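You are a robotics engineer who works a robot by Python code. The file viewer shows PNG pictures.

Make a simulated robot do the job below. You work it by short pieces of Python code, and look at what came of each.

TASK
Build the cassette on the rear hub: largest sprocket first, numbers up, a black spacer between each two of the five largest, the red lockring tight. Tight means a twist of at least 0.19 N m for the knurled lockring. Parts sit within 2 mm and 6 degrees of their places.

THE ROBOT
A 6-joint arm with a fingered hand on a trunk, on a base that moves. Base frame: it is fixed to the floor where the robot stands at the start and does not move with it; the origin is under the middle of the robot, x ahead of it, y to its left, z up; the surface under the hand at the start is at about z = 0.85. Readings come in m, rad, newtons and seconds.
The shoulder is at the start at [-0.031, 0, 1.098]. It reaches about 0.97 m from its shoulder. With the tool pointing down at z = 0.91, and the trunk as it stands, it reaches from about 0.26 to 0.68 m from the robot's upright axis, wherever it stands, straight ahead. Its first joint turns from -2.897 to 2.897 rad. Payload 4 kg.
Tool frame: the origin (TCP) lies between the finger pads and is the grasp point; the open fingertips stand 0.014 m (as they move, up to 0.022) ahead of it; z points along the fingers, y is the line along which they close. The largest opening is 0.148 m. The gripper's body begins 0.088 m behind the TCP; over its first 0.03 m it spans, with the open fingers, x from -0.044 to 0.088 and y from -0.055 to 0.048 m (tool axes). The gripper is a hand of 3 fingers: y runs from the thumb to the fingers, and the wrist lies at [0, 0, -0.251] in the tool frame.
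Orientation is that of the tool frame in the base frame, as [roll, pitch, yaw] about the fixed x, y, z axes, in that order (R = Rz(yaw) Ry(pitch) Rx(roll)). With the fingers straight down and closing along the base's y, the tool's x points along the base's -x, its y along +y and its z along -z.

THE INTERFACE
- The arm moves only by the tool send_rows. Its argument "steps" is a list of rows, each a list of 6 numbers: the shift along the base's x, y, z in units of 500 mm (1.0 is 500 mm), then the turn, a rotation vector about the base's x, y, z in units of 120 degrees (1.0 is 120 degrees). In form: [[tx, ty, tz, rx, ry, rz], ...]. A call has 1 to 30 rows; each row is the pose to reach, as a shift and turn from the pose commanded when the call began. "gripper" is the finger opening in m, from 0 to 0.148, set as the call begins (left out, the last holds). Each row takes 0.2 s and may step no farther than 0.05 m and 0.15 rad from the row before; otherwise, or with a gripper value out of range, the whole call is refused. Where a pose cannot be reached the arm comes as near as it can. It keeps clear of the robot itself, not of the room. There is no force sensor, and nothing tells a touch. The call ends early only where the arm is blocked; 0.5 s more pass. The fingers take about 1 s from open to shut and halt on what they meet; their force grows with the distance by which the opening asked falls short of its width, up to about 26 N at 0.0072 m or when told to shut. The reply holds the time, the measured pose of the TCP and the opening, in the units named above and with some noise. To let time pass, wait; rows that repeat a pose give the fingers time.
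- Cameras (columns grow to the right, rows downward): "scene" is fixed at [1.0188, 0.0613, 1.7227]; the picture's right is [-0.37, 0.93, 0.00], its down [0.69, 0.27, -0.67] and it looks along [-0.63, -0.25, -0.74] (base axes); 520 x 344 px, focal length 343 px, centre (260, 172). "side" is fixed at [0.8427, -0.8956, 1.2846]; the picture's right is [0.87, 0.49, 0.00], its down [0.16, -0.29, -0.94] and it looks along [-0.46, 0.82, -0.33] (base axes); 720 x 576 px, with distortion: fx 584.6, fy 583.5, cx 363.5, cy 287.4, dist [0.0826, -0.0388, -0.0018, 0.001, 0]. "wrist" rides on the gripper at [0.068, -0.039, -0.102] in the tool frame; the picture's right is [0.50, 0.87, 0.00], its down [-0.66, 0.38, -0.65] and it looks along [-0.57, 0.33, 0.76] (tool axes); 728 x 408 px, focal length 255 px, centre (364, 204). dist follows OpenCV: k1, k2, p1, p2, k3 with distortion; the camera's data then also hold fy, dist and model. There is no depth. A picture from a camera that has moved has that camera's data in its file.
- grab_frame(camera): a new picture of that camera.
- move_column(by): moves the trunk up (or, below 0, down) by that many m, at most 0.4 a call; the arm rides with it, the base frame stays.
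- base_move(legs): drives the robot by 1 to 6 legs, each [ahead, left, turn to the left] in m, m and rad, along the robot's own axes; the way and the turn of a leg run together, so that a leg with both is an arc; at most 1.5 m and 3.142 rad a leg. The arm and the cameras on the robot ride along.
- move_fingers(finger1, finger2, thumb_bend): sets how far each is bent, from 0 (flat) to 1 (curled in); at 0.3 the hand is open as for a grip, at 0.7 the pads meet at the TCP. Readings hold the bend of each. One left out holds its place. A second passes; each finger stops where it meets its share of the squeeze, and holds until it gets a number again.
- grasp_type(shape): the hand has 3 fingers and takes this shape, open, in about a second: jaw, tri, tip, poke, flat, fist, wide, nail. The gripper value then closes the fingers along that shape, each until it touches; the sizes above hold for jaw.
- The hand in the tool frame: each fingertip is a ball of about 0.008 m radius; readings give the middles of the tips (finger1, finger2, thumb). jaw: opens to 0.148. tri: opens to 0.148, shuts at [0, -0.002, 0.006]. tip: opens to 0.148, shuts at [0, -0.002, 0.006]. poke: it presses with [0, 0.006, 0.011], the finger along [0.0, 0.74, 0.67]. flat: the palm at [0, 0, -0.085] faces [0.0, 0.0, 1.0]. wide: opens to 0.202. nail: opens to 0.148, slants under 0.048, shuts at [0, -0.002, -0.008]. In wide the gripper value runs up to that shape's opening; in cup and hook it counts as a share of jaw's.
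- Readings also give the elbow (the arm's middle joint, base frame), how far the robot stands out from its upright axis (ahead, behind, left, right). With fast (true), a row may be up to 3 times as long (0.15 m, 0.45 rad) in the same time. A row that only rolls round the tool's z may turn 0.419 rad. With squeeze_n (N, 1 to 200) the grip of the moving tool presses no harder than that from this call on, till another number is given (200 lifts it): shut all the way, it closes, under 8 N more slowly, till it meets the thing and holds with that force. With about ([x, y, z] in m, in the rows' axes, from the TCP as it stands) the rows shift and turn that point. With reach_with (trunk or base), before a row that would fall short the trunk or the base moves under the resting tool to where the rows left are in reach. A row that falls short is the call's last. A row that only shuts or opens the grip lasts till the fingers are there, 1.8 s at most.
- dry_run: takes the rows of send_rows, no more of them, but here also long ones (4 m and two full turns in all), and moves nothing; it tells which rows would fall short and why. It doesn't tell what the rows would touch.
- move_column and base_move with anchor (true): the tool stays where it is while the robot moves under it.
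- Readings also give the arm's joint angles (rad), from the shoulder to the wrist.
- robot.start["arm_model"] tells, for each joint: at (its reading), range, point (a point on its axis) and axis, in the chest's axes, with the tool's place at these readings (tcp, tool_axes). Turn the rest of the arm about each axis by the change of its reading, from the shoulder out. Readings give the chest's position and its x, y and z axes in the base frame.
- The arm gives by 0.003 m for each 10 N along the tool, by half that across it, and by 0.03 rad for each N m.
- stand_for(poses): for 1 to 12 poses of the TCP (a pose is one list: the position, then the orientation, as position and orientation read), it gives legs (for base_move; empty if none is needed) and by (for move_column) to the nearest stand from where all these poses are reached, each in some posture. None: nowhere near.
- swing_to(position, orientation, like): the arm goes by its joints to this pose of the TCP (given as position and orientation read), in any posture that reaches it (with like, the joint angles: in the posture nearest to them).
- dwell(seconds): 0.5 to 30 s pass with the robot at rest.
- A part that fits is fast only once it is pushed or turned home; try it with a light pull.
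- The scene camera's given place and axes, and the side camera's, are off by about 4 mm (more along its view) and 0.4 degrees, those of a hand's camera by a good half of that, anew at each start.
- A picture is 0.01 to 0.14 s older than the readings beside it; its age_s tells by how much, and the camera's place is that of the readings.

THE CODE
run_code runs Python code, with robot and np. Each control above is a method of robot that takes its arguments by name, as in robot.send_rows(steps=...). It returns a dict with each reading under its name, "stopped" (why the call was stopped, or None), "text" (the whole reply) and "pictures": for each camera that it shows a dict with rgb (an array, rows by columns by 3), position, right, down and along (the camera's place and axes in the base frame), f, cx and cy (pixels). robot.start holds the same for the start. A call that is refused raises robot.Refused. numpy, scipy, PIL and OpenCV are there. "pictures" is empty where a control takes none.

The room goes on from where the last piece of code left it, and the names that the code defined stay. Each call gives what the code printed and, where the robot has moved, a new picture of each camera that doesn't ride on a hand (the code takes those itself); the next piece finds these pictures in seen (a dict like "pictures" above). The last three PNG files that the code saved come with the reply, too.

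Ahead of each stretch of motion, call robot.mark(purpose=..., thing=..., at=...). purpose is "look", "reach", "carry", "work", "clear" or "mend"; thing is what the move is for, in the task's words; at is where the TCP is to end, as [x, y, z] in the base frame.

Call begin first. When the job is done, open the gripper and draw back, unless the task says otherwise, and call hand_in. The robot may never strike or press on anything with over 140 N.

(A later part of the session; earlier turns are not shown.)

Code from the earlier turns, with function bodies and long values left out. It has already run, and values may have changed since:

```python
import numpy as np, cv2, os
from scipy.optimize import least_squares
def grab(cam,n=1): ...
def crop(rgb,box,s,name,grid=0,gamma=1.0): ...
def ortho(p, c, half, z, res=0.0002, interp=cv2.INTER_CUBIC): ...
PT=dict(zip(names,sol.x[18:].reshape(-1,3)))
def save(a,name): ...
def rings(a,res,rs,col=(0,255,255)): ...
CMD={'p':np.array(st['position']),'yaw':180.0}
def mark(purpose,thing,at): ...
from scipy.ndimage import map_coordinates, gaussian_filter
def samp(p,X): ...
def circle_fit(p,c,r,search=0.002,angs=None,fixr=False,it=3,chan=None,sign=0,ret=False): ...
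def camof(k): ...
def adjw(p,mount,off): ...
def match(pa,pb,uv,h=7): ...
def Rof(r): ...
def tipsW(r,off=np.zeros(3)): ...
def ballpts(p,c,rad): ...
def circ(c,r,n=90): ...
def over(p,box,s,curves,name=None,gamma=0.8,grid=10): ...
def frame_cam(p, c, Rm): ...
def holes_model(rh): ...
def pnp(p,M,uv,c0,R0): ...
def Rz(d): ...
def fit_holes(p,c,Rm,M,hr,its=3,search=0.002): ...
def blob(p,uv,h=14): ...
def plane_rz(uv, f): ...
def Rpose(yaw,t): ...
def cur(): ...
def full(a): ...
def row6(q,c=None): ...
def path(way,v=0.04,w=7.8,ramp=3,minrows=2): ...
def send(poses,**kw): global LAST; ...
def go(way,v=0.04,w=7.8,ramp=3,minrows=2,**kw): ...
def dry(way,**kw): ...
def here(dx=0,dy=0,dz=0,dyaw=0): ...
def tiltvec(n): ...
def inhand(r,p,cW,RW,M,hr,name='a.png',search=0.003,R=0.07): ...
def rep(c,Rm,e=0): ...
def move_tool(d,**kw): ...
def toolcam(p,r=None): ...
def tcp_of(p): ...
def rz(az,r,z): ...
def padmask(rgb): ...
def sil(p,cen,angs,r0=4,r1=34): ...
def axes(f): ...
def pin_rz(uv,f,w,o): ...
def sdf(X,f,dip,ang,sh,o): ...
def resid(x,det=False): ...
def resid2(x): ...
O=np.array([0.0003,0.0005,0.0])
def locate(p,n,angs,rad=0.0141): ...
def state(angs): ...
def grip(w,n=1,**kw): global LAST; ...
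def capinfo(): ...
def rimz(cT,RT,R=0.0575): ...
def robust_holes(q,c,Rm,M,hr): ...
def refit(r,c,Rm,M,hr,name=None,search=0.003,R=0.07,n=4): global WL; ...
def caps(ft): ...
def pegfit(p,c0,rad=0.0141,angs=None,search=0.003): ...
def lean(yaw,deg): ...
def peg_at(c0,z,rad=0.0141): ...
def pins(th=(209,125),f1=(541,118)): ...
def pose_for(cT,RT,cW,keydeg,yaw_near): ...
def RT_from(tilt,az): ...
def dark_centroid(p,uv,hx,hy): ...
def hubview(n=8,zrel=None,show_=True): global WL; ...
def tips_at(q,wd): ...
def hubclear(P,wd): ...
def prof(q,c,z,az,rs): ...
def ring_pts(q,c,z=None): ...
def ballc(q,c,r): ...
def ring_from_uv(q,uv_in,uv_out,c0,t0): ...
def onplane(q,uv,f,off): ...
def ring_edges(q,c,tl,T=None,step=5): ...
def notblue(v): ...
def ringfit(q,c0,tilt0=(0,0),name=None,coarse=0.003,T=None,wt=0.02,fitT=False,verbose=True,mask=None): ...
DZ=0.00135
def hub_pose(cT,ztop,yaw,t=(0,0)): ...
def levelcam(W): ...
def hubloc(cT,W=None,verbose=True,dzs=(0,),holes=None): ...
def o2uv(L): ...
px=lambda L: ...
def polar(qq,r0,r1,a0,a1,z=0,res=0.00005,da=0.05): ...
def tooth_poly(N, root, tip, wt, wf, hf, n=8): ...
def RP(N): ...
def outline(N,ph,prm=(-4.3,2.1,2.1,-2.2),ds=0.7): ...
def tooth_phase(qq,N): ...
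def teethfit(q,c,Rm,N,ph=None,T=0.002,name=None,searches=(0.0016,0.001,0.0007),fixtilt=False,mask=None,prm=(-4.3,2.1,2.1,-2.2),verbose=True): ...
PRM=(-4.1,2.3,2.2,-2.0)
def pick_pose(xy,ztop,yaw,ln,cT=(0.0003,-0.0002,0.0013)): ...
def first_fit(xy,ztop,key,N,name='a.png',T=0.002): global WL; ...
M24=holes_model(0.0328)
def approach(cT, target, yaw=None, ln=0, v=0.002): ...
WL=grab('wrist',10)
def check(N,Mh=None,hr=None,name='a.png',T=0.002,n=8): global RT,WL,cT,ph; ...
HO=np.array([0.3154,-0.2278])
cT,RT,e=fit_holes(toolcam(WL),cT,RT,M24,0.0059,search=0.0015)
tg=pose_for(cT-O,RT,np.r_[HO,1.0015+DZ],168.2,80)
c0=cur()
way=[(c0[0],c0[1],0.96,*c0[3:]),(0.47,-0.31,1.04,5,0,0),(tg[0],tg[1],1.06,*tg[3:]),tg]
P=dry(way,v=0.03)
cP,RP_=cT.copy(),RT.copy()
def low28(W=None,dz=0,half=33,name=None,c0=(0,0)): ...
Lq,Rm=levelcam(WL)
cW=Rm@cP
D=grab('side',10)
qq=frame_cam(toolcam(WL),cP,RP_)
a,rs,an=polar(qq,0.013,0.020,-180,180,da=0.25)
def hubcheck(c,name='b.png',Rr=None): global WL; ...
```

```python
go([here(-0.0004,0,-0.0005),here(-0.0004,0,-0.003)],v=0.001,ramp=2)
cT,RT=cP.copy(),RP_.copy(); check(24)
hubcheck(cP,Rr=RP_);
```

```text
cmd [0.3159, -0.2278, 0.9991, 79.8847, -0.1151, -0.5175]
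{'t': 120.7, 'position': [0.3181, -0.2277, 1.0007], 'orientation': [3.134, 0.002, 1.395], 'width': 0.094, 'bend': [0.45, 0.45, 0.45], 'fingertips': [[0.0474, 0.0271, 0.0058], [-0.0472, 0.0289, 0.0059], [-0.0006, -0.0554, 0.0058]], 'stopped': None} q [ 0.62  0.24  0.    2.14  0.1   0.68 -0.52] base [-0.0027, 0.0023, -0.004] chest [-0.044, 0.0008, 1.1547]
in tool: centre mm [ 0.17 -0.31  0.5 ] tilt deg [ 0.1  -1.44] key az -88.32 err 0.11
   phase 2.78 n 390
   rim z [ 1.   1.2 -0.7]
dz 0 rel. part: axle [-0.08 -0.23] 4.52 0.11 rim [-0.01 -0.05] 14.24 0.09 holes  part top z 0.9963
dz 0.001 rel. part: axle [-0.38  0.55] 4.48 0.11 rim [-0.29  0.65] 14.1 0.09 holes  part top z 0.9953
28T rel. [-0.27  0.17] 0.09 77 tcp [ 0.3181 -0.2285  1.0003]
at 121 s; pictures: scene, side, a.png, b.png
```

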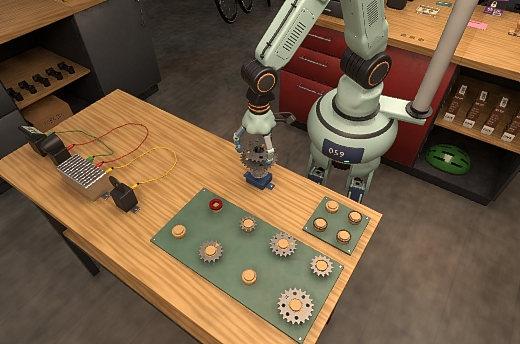

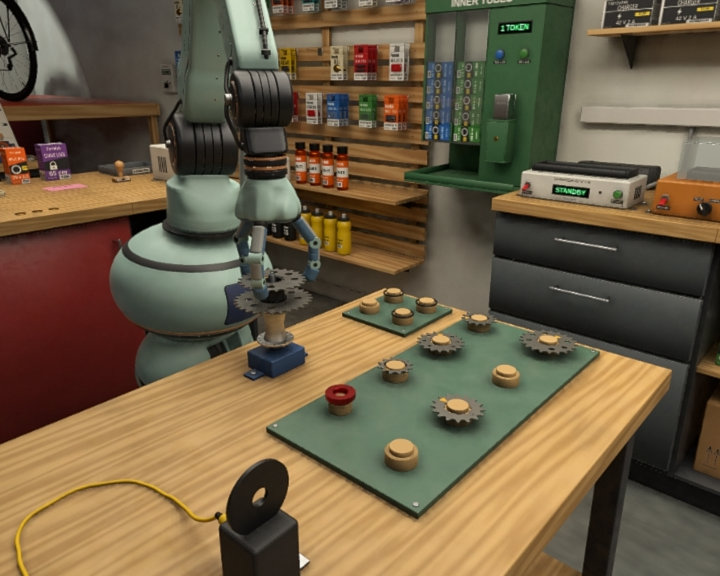

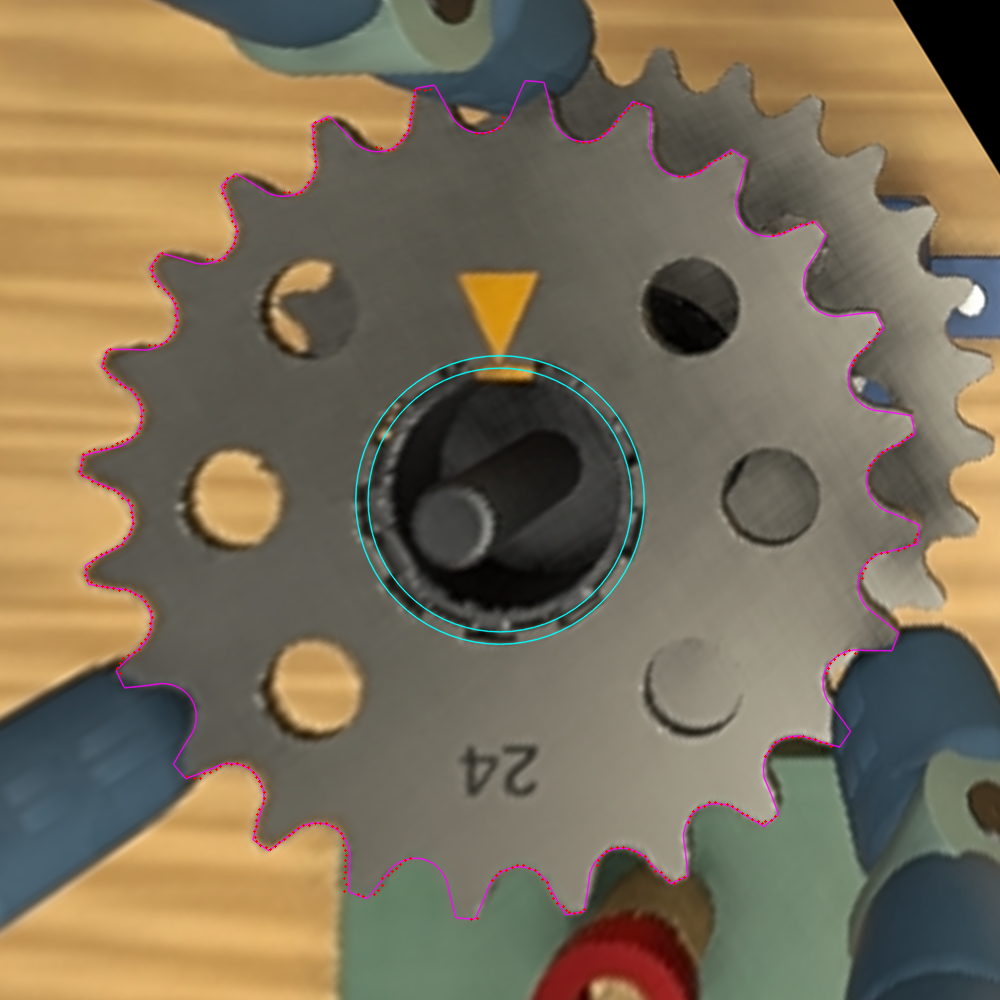

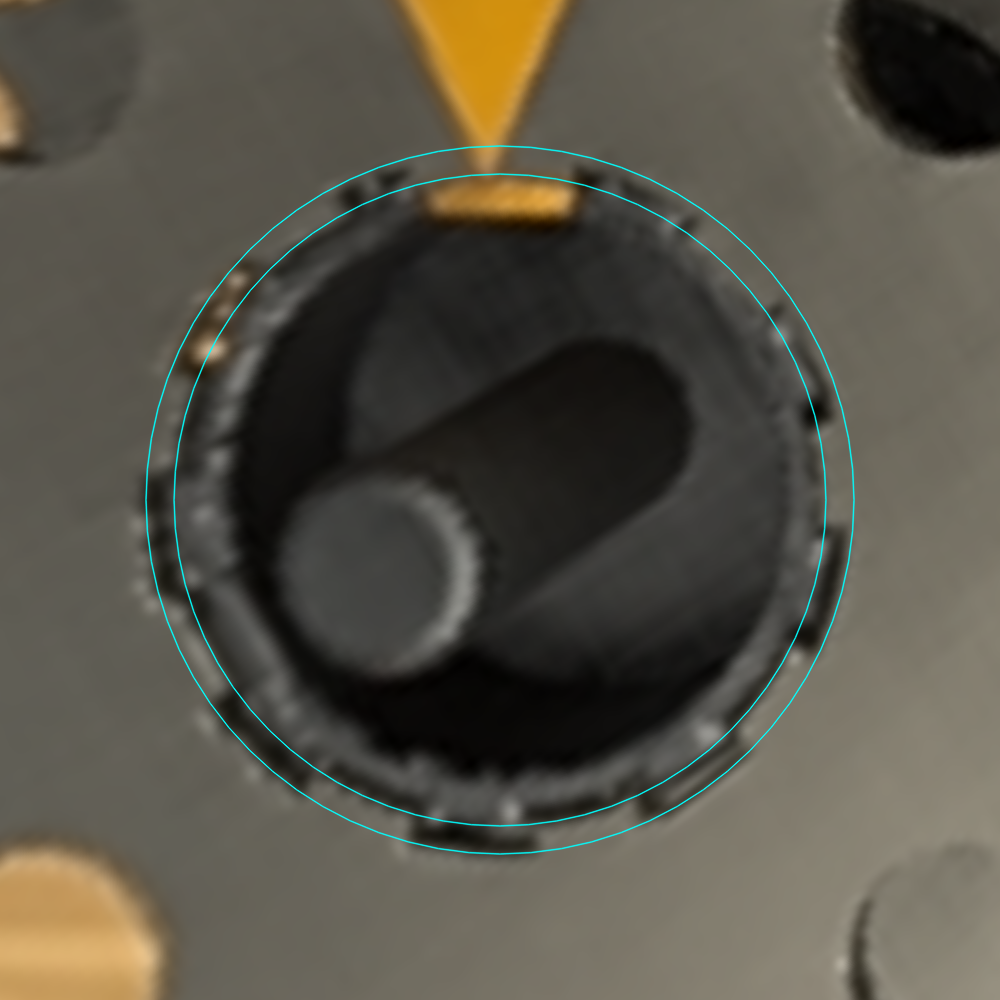

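```python
go([here(-0.0007,0.00015,0)],v=0.0003,ramp=1)
check(24)
hubcheck(cT+[0,0,0.00035],Rr=RT);
```

```text
cmd [0.3152, -0.2276, 0.9991, 79.8847, -0.1151, -0.5175]
{'t': 121.5, 'position': [0.3176, -0.228, 1.0004], 'orientation': [3.134, 0.002, 1.395], 'width': 0.0941, 'bend': [0.45, 0.45, 0.45], 'fingertips': [[0.0474, 0.0271, 0.0058], [-0.0481, 0.0279, 0.0061], [-0.0006, -0.0554, 0.0058]], 'stopped': None} q [ 0.62  0.24  0.    2.14  0.1   0.67 -0.52] base [-0.0027, 0.0023, -0.004] chest [-0.0438, 0.0009, 1.1547]
in tool: centre mm [ 0.15 -0.36  0.67] tilt deg [ 0.21 -1.29] key az -88.59 err 0.12
   phase 2.44 n 391
   rim z [ 1.1  1.4 -0.4]
dz 0 rel. part: axle [ 0.44 -0.45] 4.53 0.13 rim [ 0.46 -0.16] 14.32 0.1 holes  part top z 0.9967
dz 0.001 rel. part: axle [0.13 0.32] 4.49 0.13 rim [0.18 0.54] 14.18 0.1 holes  part top z 0.9957
28T rel. [0.13 0.29] 0.12 77 tcp [ 0.3177 -0.2288  1.    ]
at 121 s; pictures: scene, side, a.png, b.png
```

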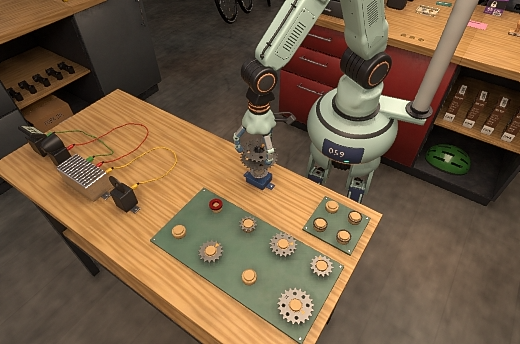

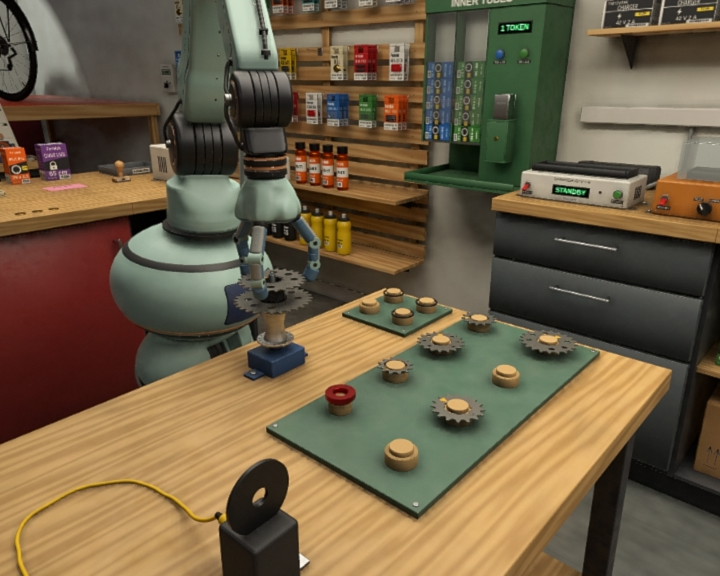

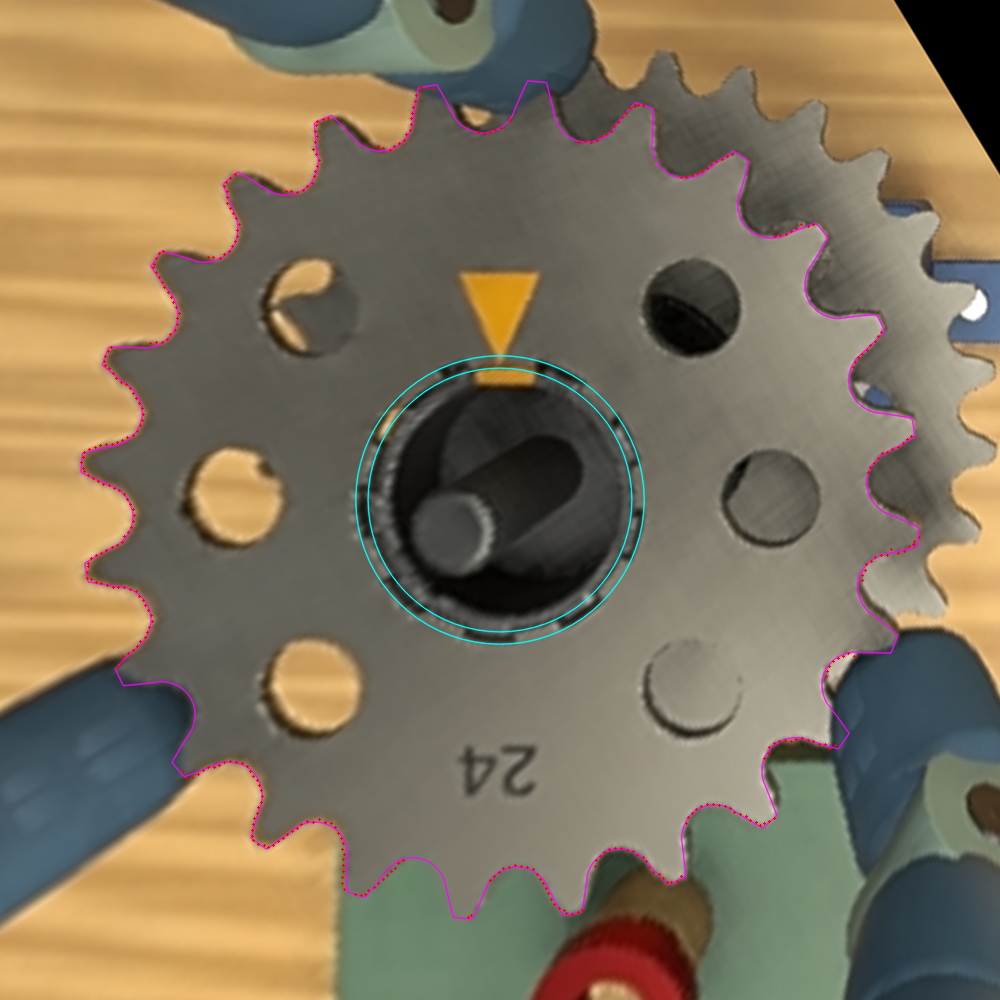

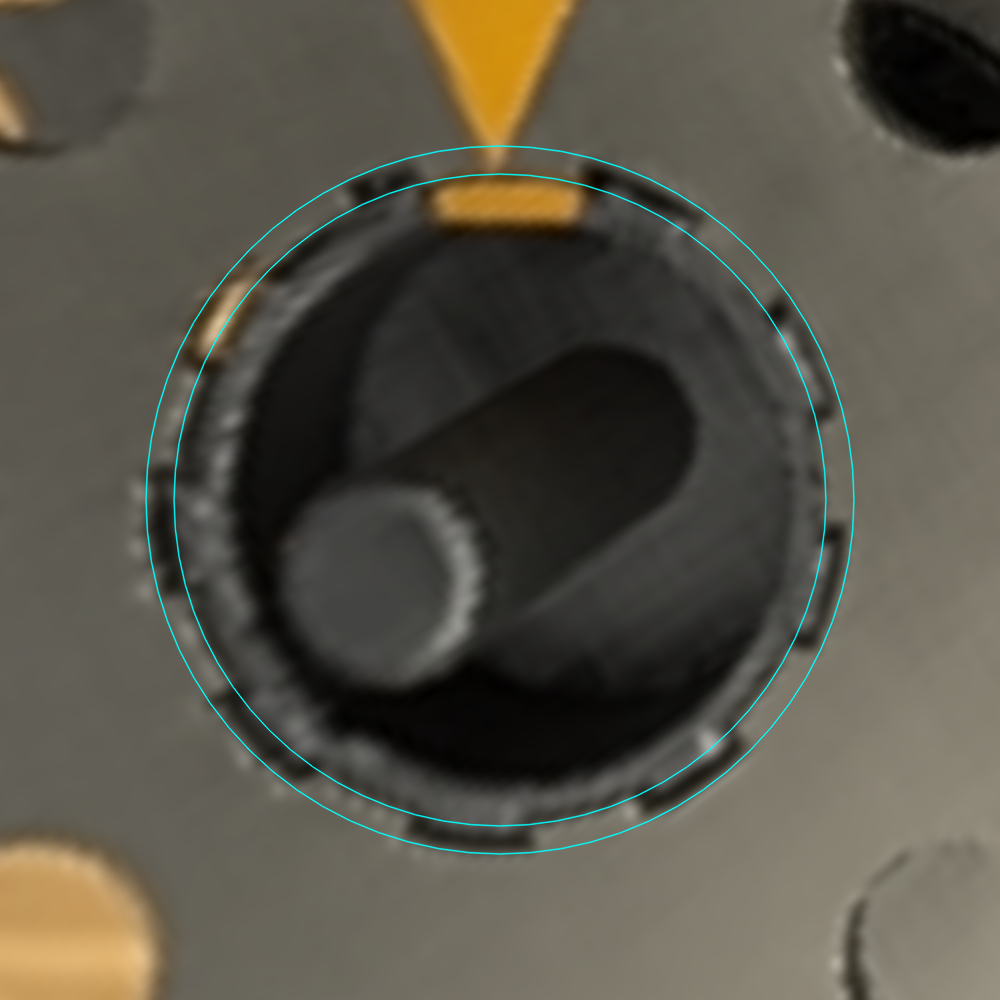

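```python
go([here(0.0001,0.0002,-0.003)],v=0.0012,ramp=2)
check(24)
hubcheck(cT+[0,0,0.00035],Rr=RT);
```

```text
cmd [0.3153, -0.2274, 0.9961, 79.8847, -0.1151, -0.5175]
{'t': 122.3, 'position': [0.3169, -0.2279, 0.9967], 'orientation': [3.134, 0.002, 1.395], 'width': 0.0941, 'bend': [0.45, 0.45, 0.45], 'fingertips': [[0.0474, 0.0271, 0.0058], [-0.0481, 0.0279, 0.0061], [-0.0001, -0.0556, 0.0059]], 'stopped': None} q [ 0.62  0.25  0.    2.14  0.1   0.67 -0.52] base [-0.0027, 0.0023, -0.004] chest [-0.0438, 0.0008, 1.1547]
in tool: centre mm [ 0.1  -0.51  0.57] tilt deg [ 0.16 -1.31] key az -88.53 err 0.13
   phase 2.5 n 388
   rim z [ 1.   1.2 -0.5]
dz 0 rel. part: axle [ 0.39 -0.82] 4.57 0.14 rim [ 0.45 -0.55] 14.35 0.06 holes  part top z 0.9938
dz 0.001 rel. part: axle [ 0.08 -0.02] 4.52 0.14 rim [0.16 0.17] 14.21 0.06 holes  part top z 0.9928
28T rel. [0.24 0.  ] 0.1 76 tcp [ 0.3179 -0.2273  0.9952]
at 122 s; pictures: scene, side, a.png, b.png
```

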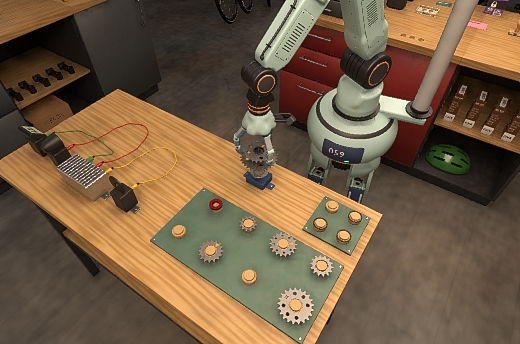

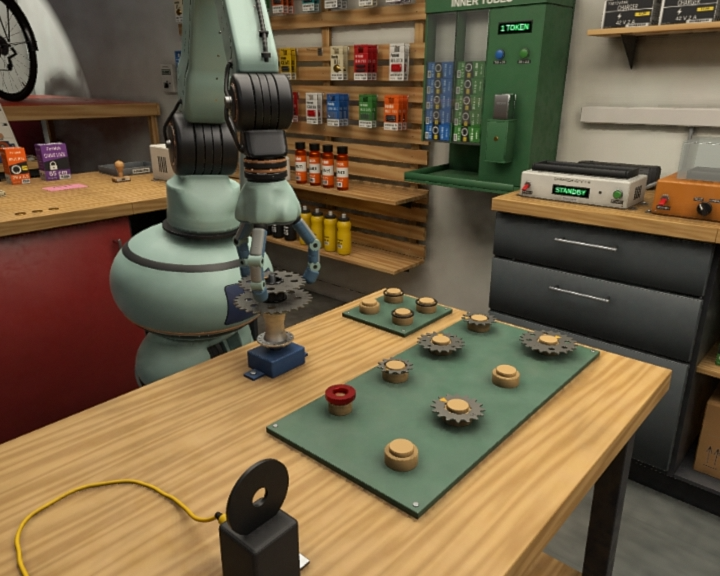

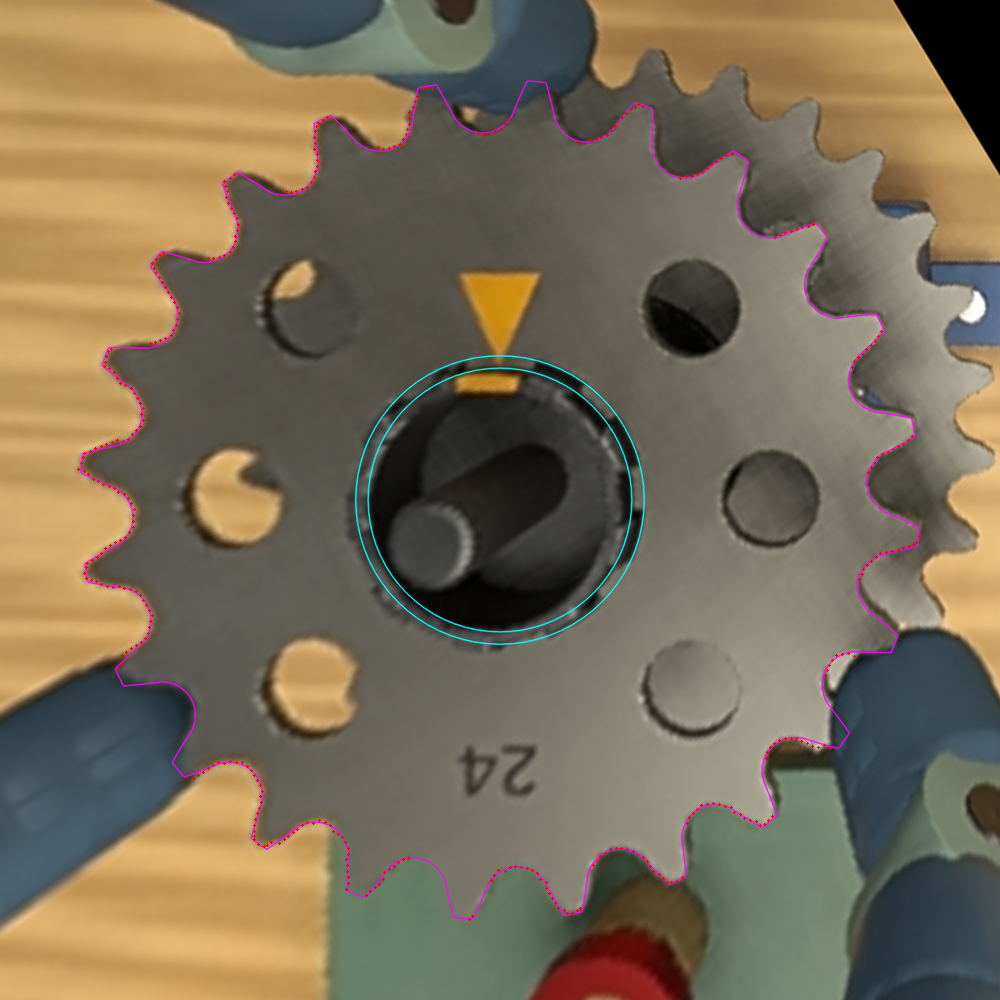

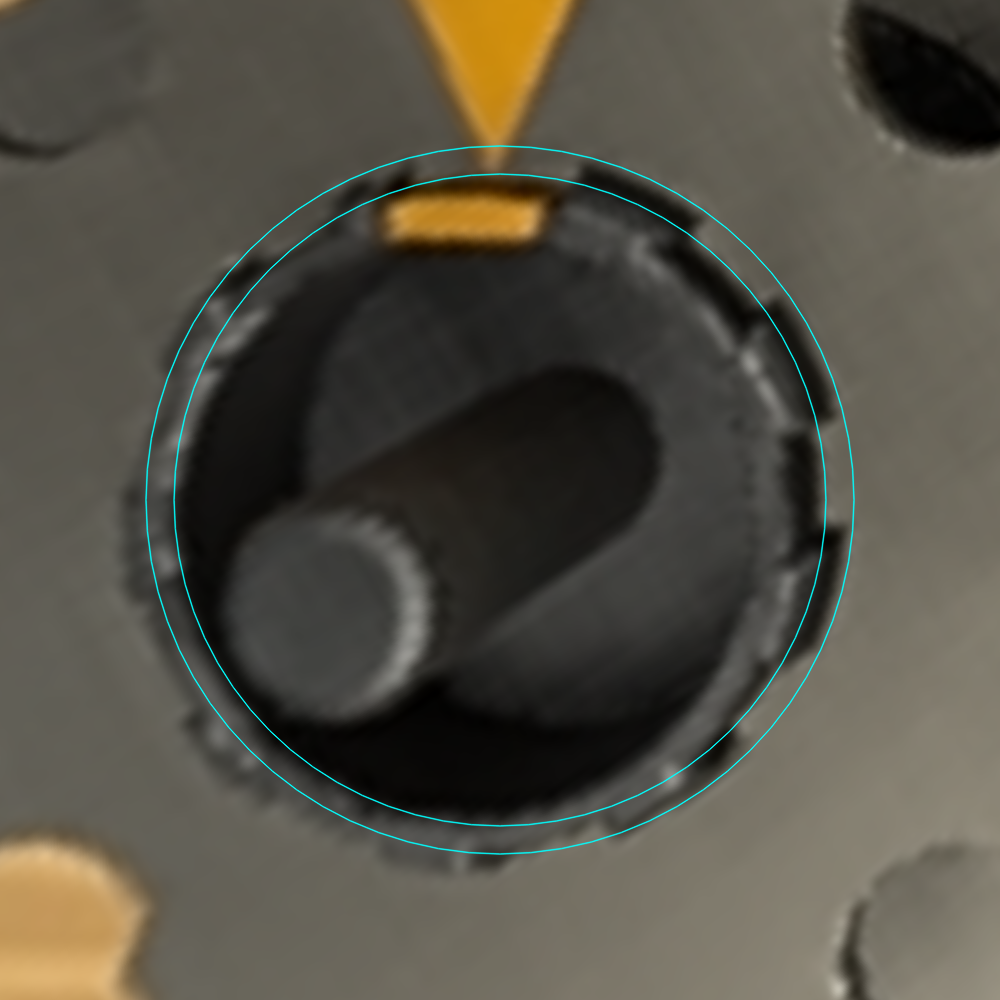

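```python
go([here(0,0,-0.0143)],v=0.004,ramp=2)
mark('clear','24T sprocket',here(dz=0.06))
grip(0.108)
cT=cT+[0,0,0.008]; check(24,M24,0.0059)
Lq,Rm=levelcam(WL); print('top z',(Rm@cT)[2]+CMD['p'][2]-DZ,'tilt',np.round(np.degrees((Rm@RT)[:2,2]),2),'key',np.degrees(np.arctan2(*(Rm@RT)[[1,0],0])))
D=grab('side',10); a=crop(D['rgb'],(225,245,325,325),10,'d.png',10,0.7)
```

```text
cmd [0.3153, -0.2274, 0.9818, 79.8847, -0.1151, -0.5175]
{'t': 123.6, 'position': [0.3173, -0.228, 0.9832], 'orientation': [3.134, 0.002, 1.395], 'width': 0.0941, 'bend': [0.45, 0.45, 0.45], 'fingertips': [[0.0474, 0.0271, 0.0058], [-0.0481, 0.0279, 0.0061], [-0.0001, -0.0557, 0.006]], 'stopped': None} q [ 0.62  0.28  0.    2.15  0.1   0.63 -0.52] base [-0.0027, 0.0023, -0.004] chest [-0.0439, 0.0009, 1.1547]
{'t': 124.6, 'position': [0.318, -0.2286, 0.9826], 'orientation': [3.134, 0.002, 1.395], 'width': 0.1065, 'bend': [0.41, 0.41, 0.42], 'fingertips': [[0.0528, 0.0308, 0.0064], [-0.0532, 0.031, 0.0055], [-0.0007, -0.0618, 0.0058]], 'stopped': None} q [ 0.62  0.27  0.    2.15  0.1   0.63 -0.52] base [-0.0027, 0.0023, -0.004] chest [-0.044, 0.0009, 1.1547]
in tool: centre mm [-0.01 -0.39  9.76] tilt deg [ 0.1  -0.57] key az -88.53 err 0.13
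   phase 2.44 n 358
   rim z [ 9.9 10.1  9.3]
in tool: centre mm [-0.25  0.08 10.32] tilt deg [-0.51  1.77] key az -89.41 err 0.65
   rim z [ 9.9  9.2 11.8]
top z 0.9706528885310516 tilt [ 0.07 -0.06] key 168.38753083327958
at 125 s; pictures: scene, side, a.png, d.png
```

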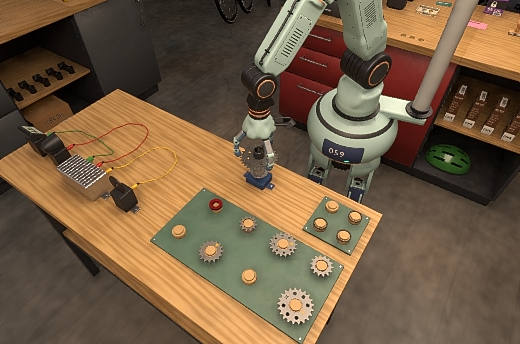

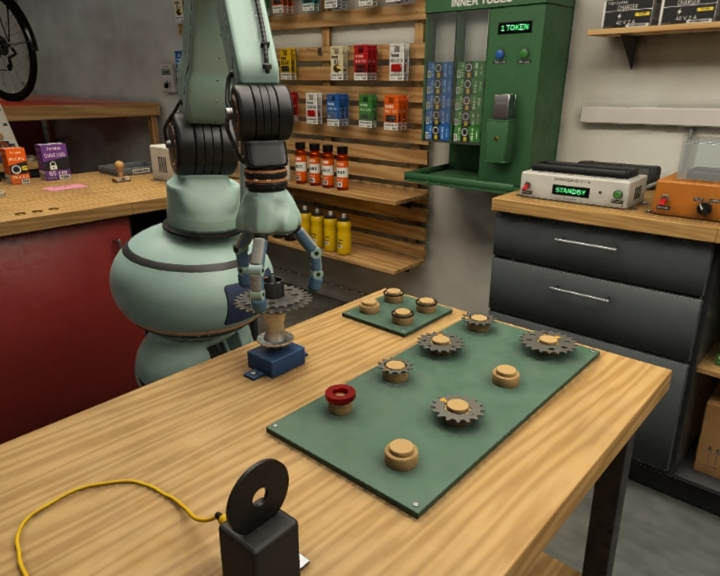

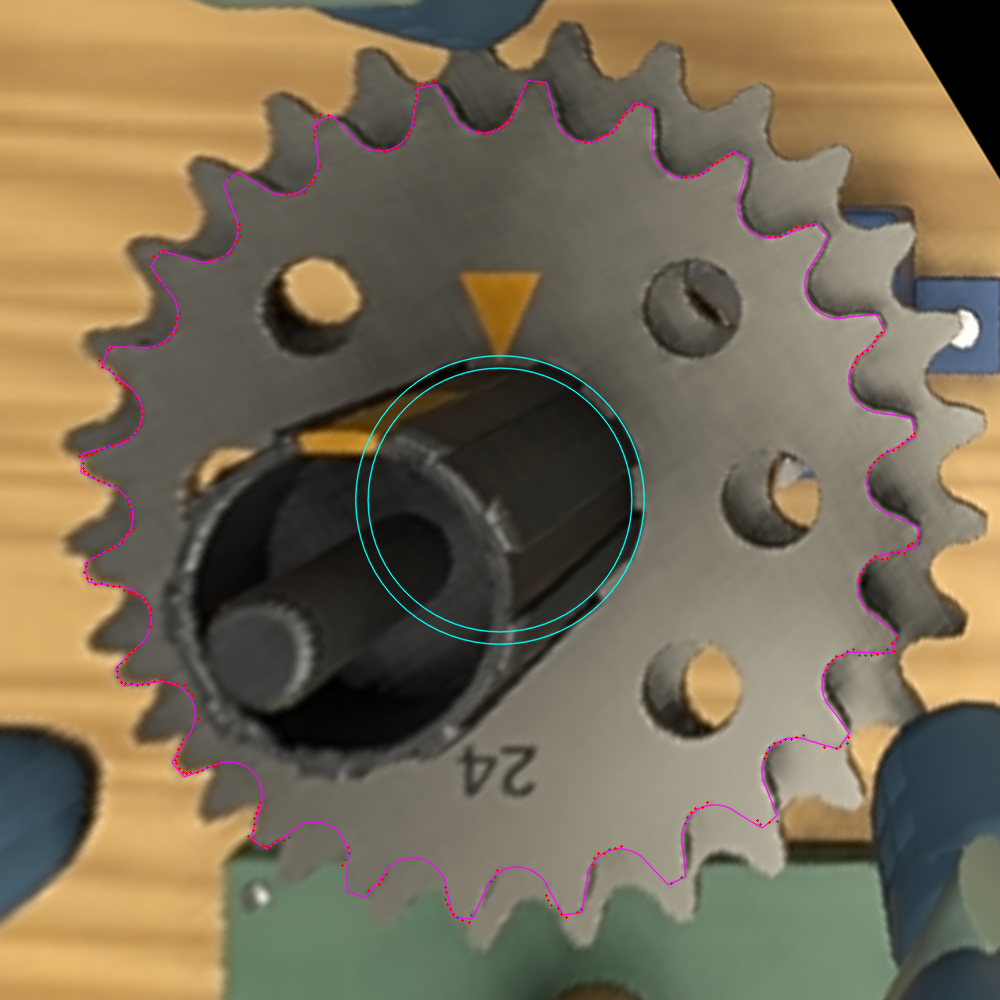

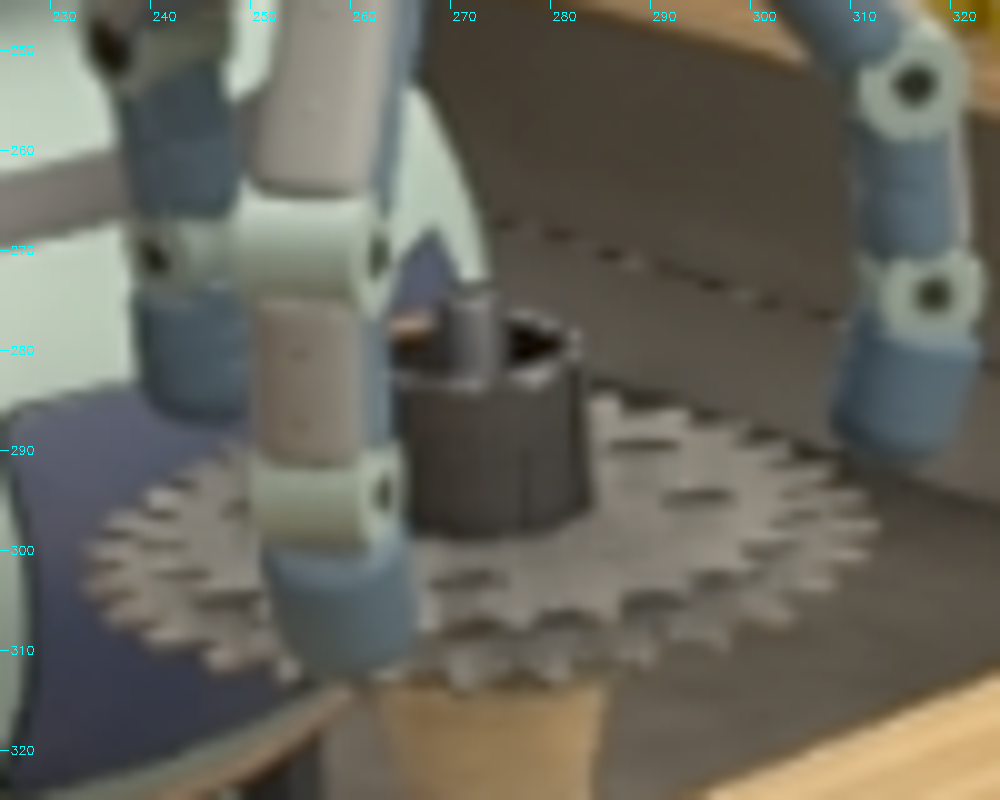

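```python
go([(0.3158,-0.2225,1.04,76,0,0)],v=0.035,ramp=2)
def to_spacer(k,yaw):
    global WL
    tg=pick_pose(PT[k],0.878,yaw,0,(0.0003,0.0,0.0023)); mark('reach','black spacer',tg)
    hv=tg+[0,0,0.005,0,0,0]; c0=cur()
    way=[(c0[0]+0.2*(hv[0]-c0[0]),c0[1]+0.2*(hv[1]-c0[1]),1.045,c0[3]+0.2*(yaw-c0[3]),0,0),(hv[0],hv[1],0.99,yaw,0,0),hv]
    P=dry(way); print(hubclear(np.r_[[cur()],P],0.052))
    go(way,gripper=0.054,squeeze_n=10)
    WL=grab('wrist',10); q=toolcam(WL)
    c,t=ringfit(q,[0.0003,0,0.0073],name='r.png')
    print('peg',circle_fit(q,c-[0,0,0.003],0.0141,0.002,chan=[1,1,0],sign=-1))
    return c,t
cS,tS=to_spacer('sB',20)
```

```text
cmd [0.3158, -0.2225, 1.04, 76.0, 0.0, 0.0]
{'t': 125.6, 'position': [0.3171, -0.2218, 1.0394], 'orientation': [3.14, 0.001, 1.326], 'width': 0.1065, 'bend': [0.41, 0.41, 0.42], 'fingertips': [[0.0528, 0.0308, 0.0064], [-0.0532, 0.031, 0.0055], [-0.0007, -0.0618, 0.0058]], 'stopped': None} q [ 0.61  0.16  0.    2.11  0.08  0.79 -0.42] base [-0.0027, 0.0023, -0.004] chest [-0.0441, 0.001, 1.1547]
12 rows every row is in reach
25.2
cmd [0.4224, 0.0083, 0.8866, 20.0, 0.0, 0.0]
{'t': 128.4, 'position': [0.4246, 0.0092, 0.886], 'orientation': [3.14, 0.001, 0.351], 'width': 0.0546, 'bend': [0.56, 0.56, 0.55], 'fingertips': [[0.03, 0.0164, 0.0062], [-0.0302, 0.0183, 0.0064], [-0.0008, -0.0351, 0.0062]], 'stopped': None} q [-0.02  0.53  0.    2.05 -0.01  0.46  1.25] base [-0.0027, 0.0023, -0.004] chest [-0.0439, 0.0009, 1.1547]
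ring [ 0.28 -0.1   7.87] tilt [-0.2   0.18] T 2.5 bias -0.01 n 144 err 0.078
peg (array([ 0.0002176 , -0.0000526 ,  0.00486675]), np.float64(0.014086876235439407), 0.08278962085741473)
at 128 s; pictures: scene, side, r.png
```

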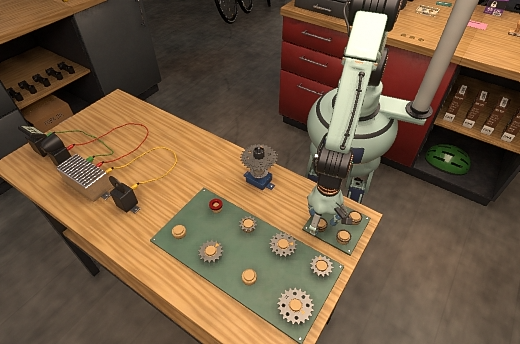

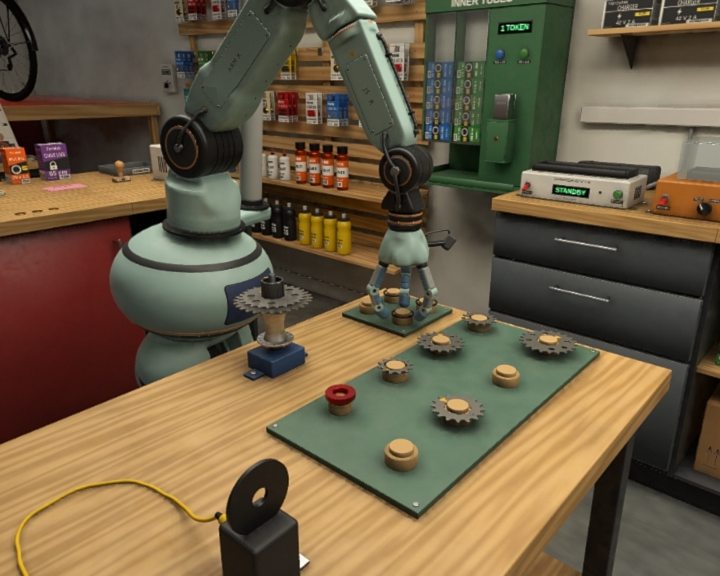

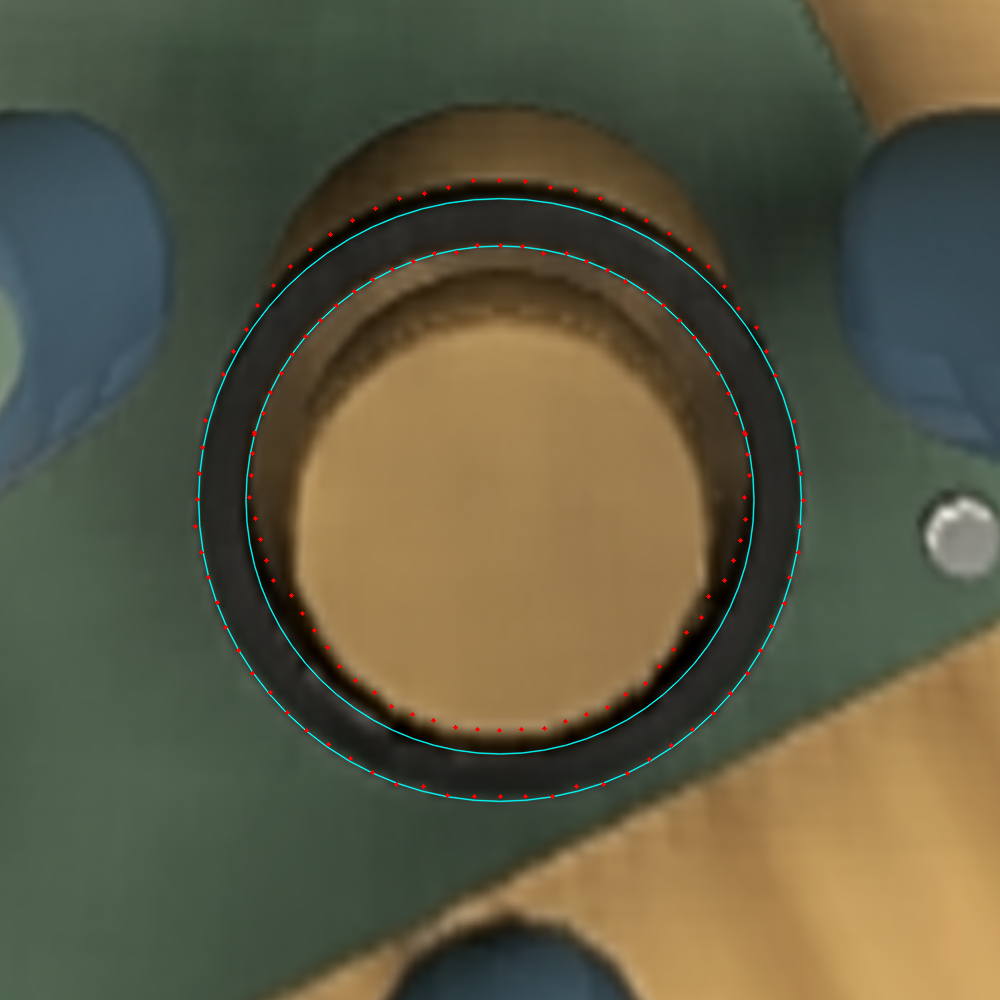

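```python
def spacer_down(cS):
    global WL
    approach(cS,np.array([0.0001,0.0,0.0025]),v=0.0025)
    WL=grab('wrist',10); q=toolcam(WL)
    c,t=ringfit(q,[0.0003,0,0.0025],name='r.png')
    print('peg',circle_fit(q,c-[0,0,0.003],0.0141,0.002,chan=[1,1,0],sign=-1))
    return c,t
cS,tS=spacer_down(cS)
```

```text
cmd [0.4226, 0.0085, 0.8813, 20.0, 0.0, -0.0]
{'t': 129.4, 'position': [0.4243, 0.0082, 0.8809], 'orientation': [3.14, -0.001, 0.351], 'width': 0.0546, 'bend': [0.56, 0.56, 0.55], 'fingertips': [[0.03, 0.0164, 0.0062], [-0.0302, 0.0183, 0.0064], [-0.0008, -0.0351, 0.0062]], 'stopped': None} q [-0.02  0.55  0.    2.05 -0.01  0.45  1.25] base [-0.0027, 0.0023, -0.004] chest [-0.044, 0.0009, 1.1547]
ring [-0.52 -0.27  3.01] tilt [ 0.17 -0.06] T 2.5 bias -0.01 n 142 err 0.073
peg (array([-0.00045971, -0.00022148,  0.00000632]), np.float64(0.01408296671473816), 0.08156928833540858)
at 129 s; pictures: scene, side, r.png
```

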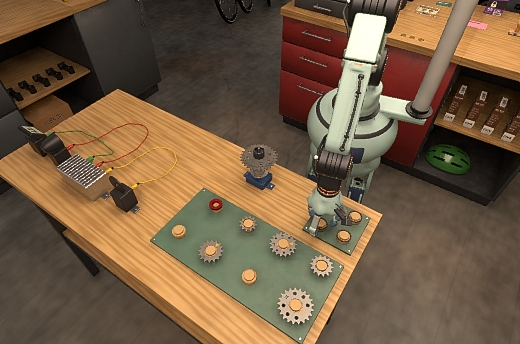

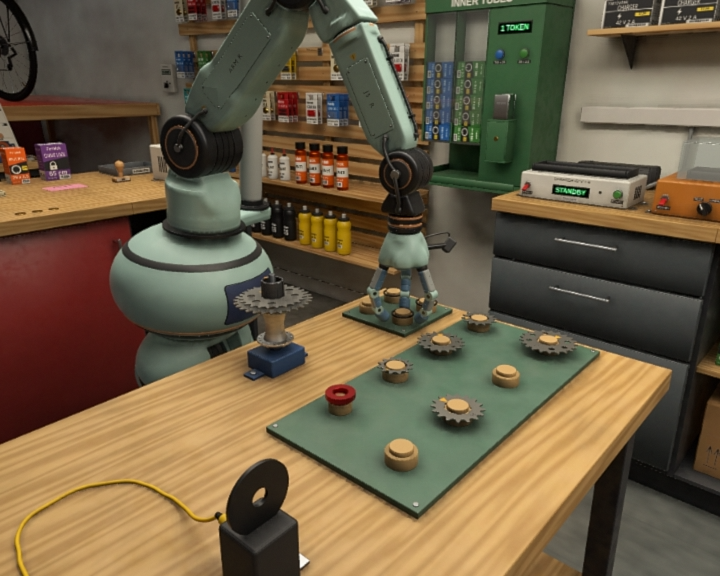

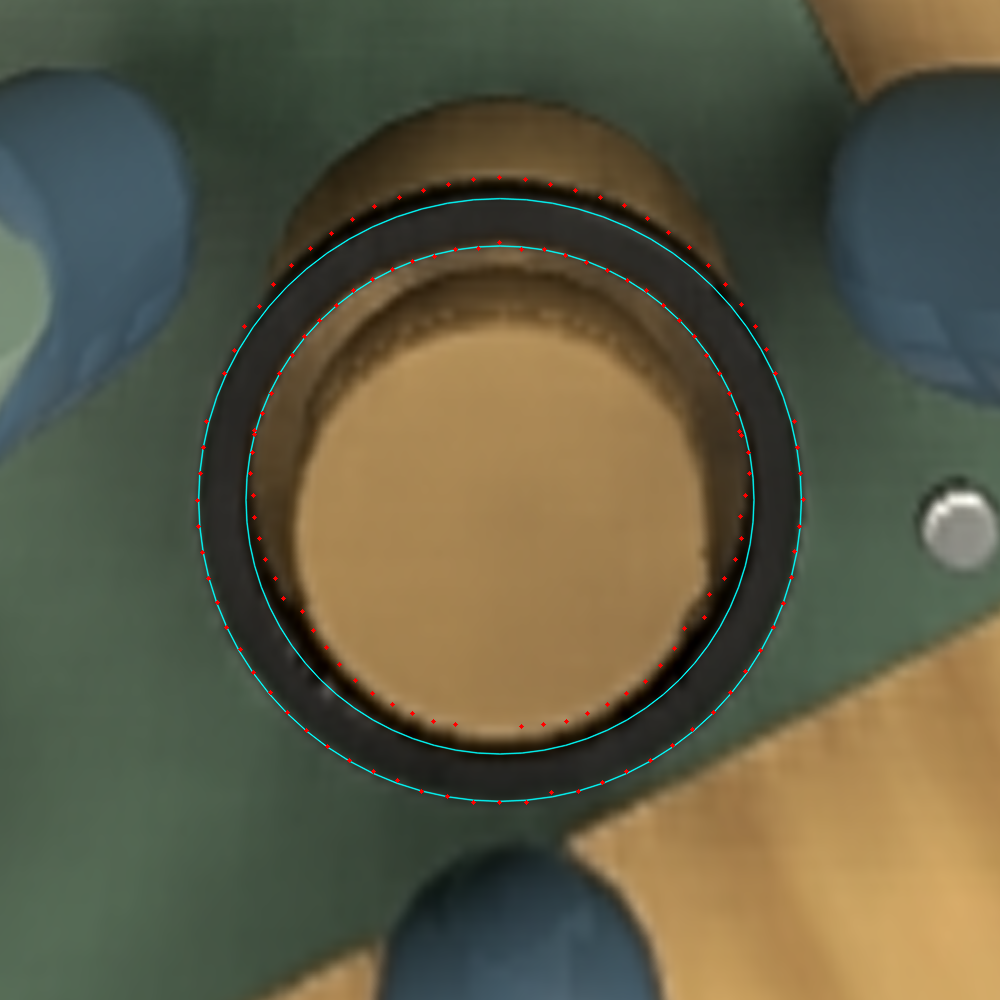

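```python
go([here(dz=-0.0005)],v=0.001,ramp=1,minrows=1)
WL=grab('wrist',8); cS,tS=ringfit(toolcam(WL),cS,coarse=0)
if 2.0<cS[2]*1000<2.85:
    grip(0.0385,squeeze_n=5)
    WL=grab('wrist',8); cS,tS=ringfit(toolcam(WL),[0,0,0.002],coarse=0.0015,name='r.png')
    if np.linalg.norm(tS)<3 and 0.8<cS[2]*1000<3:
        mark('carry','black spacer',[0.3155,-0.2276,0.986])
        go([here(dz=0.003)],v=0.002,minrows=3)
        WL=grab('wrist',10); cS,tS=ringfit(toolcam(WL),cS,coarse=0.001,name='r.png')
```

```text
cmd [0.4226, 0.0085, 0.8808, 20.0, 0.0, 0.0]
{'t': 129.8, 'position': [0.4247, 0.0089, 0.8812], 'orientation': [3.14, -0.001, 0.351], 'width': 0.0546, 'bend': [0.56, 0.56, 0.55], 'fingertips': [[0.03, 0.0164, 0.0062], [-0.0302, 0.0183, 0.0064], [-0.0008, -0.0351, 0.0062]], 'stopped': None} q [-0.02  0.55  0.    2.05 -0.01  0.44  1.25] base [-0.0027, 0.0023, -0.004] chest [-0.0439, 0.0009, 1.1547]
ring [-0.7  -0.18  2.12] tilt [-0.19  0.06] T 2.5 bias -0.02 n 144 err 0.082
{'t': 131.1, 'position': [0.4246, 0.009, 0.8813], 'orientation': [3.14, -0.001, 0.351], 'width': 0.0397, 'bend': [0.6, 0.6, 0.6], 'fingertips': [[0.0235, 0.0136, 0.0049], [-0.0237, 0.0132, 0.0053], [0.0002, -0.0259, 0.0056]], 'stopped': None} q [-0.02  0.55  0.    2.05 -0.01  0.44  1.25] base [-0.0027, 0.0023, -0.004] chest [-0.044, 0.0009, 1.1547]
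ring [-0.78  1.16  1.82] tilt [-0.01  0.4 ] T 2.5 bias -0.01 n 124 err 0.097
cmd [0.4226, 0.0085, 0.8838, 20.0, 0.0, 0.0]
{'t': 132.4, 'position': [0.4246, 0.0085, 0.8832], 'orientation': [3.14, -0.001, 0.351], 'width': 0.038, 'bend': [0.59, 0.59, 0.6], 'fingertips': [[0.0234, 0.0135, 0.0066], [-0.0236, 0.0144, 0.006], [0.0002, -0.0261, 0.0059]], 'stopped': None} q [-0.02  0.54  0.    2.05 -0.01  0.45  1.25] base [-0.0027, 0.0023, -0.004] chest [-0.0439, 0.0009, 1.1547]
ring [-0.77  1.85  2.7 ] tilt [ 0.53 -0.16] T 2.5 bias 0.05 n 122 err 0.115
at 132 s; pictures: scene, side, r.png
```

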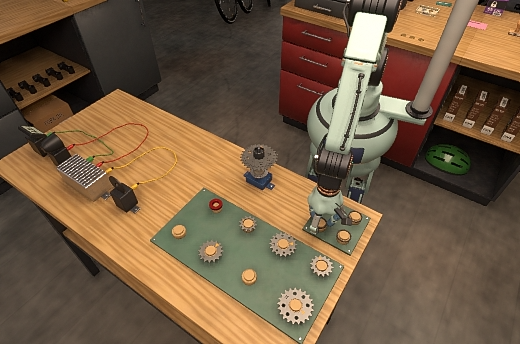

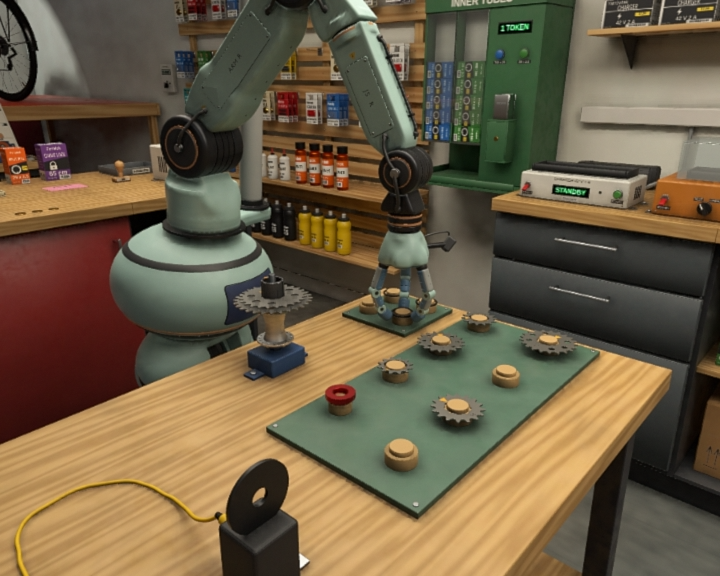

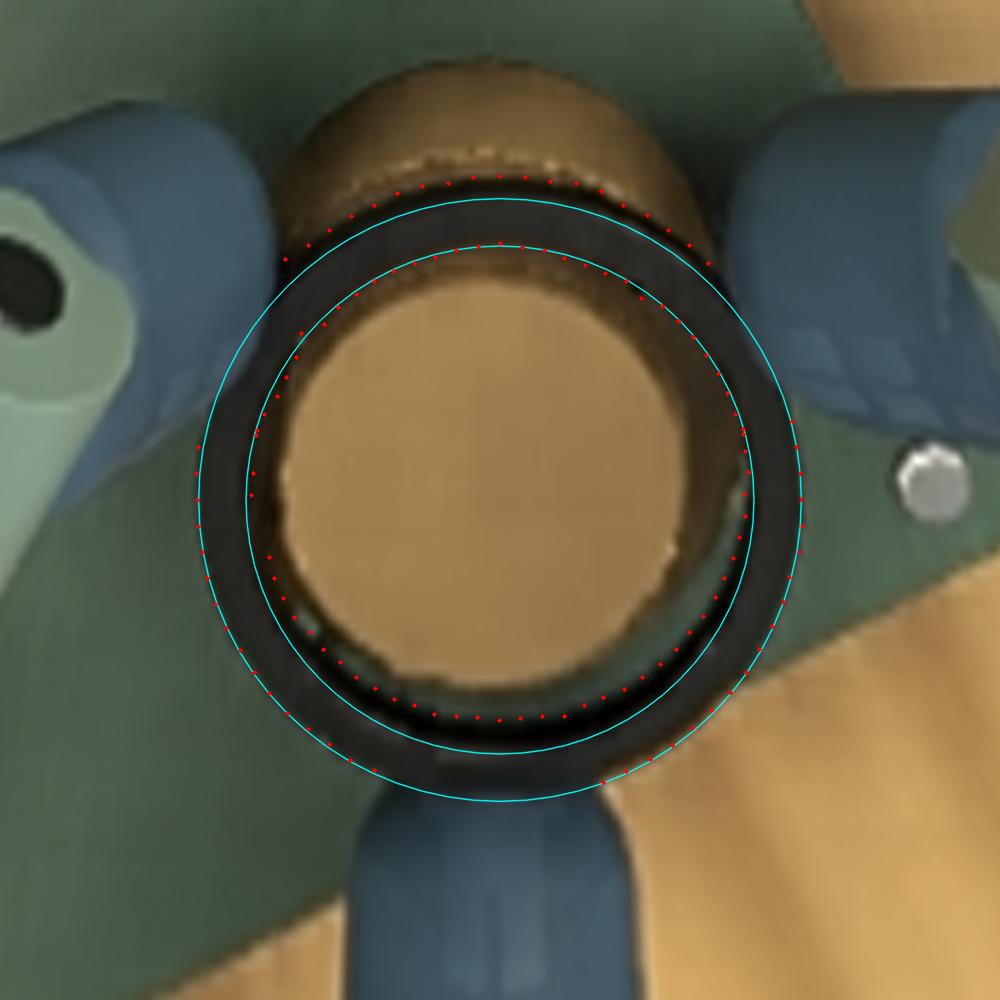

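```python
grip(0.034,n=3,squeeze_n=5)
WL=grab('wrist',10); cS,tS=ringfit(toolcam(WL),cS,coarse=0.002,name='r.png')
```

```text
{'t': 133.2, 'position': [0.4246, 0.0085, 0.8832], 'orientation': [3.14, -0.001, 0.351], 'width': 0.0389, 'bend': [0.6, 0.6, 0.6], 'fingertips': [[0.0226, 0.0142, 0.0061], [-0.0238, 0.0129, 0.0049], [0.0001, -0.0262, 0.0067]], 'stopped': None} q [-0.02  0.54  0.    2.05 -0.01  0.45  1.25] base [-0.0027, 0.0023, -0.004] chest [-0.044, 0.0009, 1.1547]
ring [-4.07  4.59  9.32] tilt [0.36 6.63] T 2.5 bias 0.2 n 116 err 0.166
at 133 s; pictures: scene, side, r.png
```

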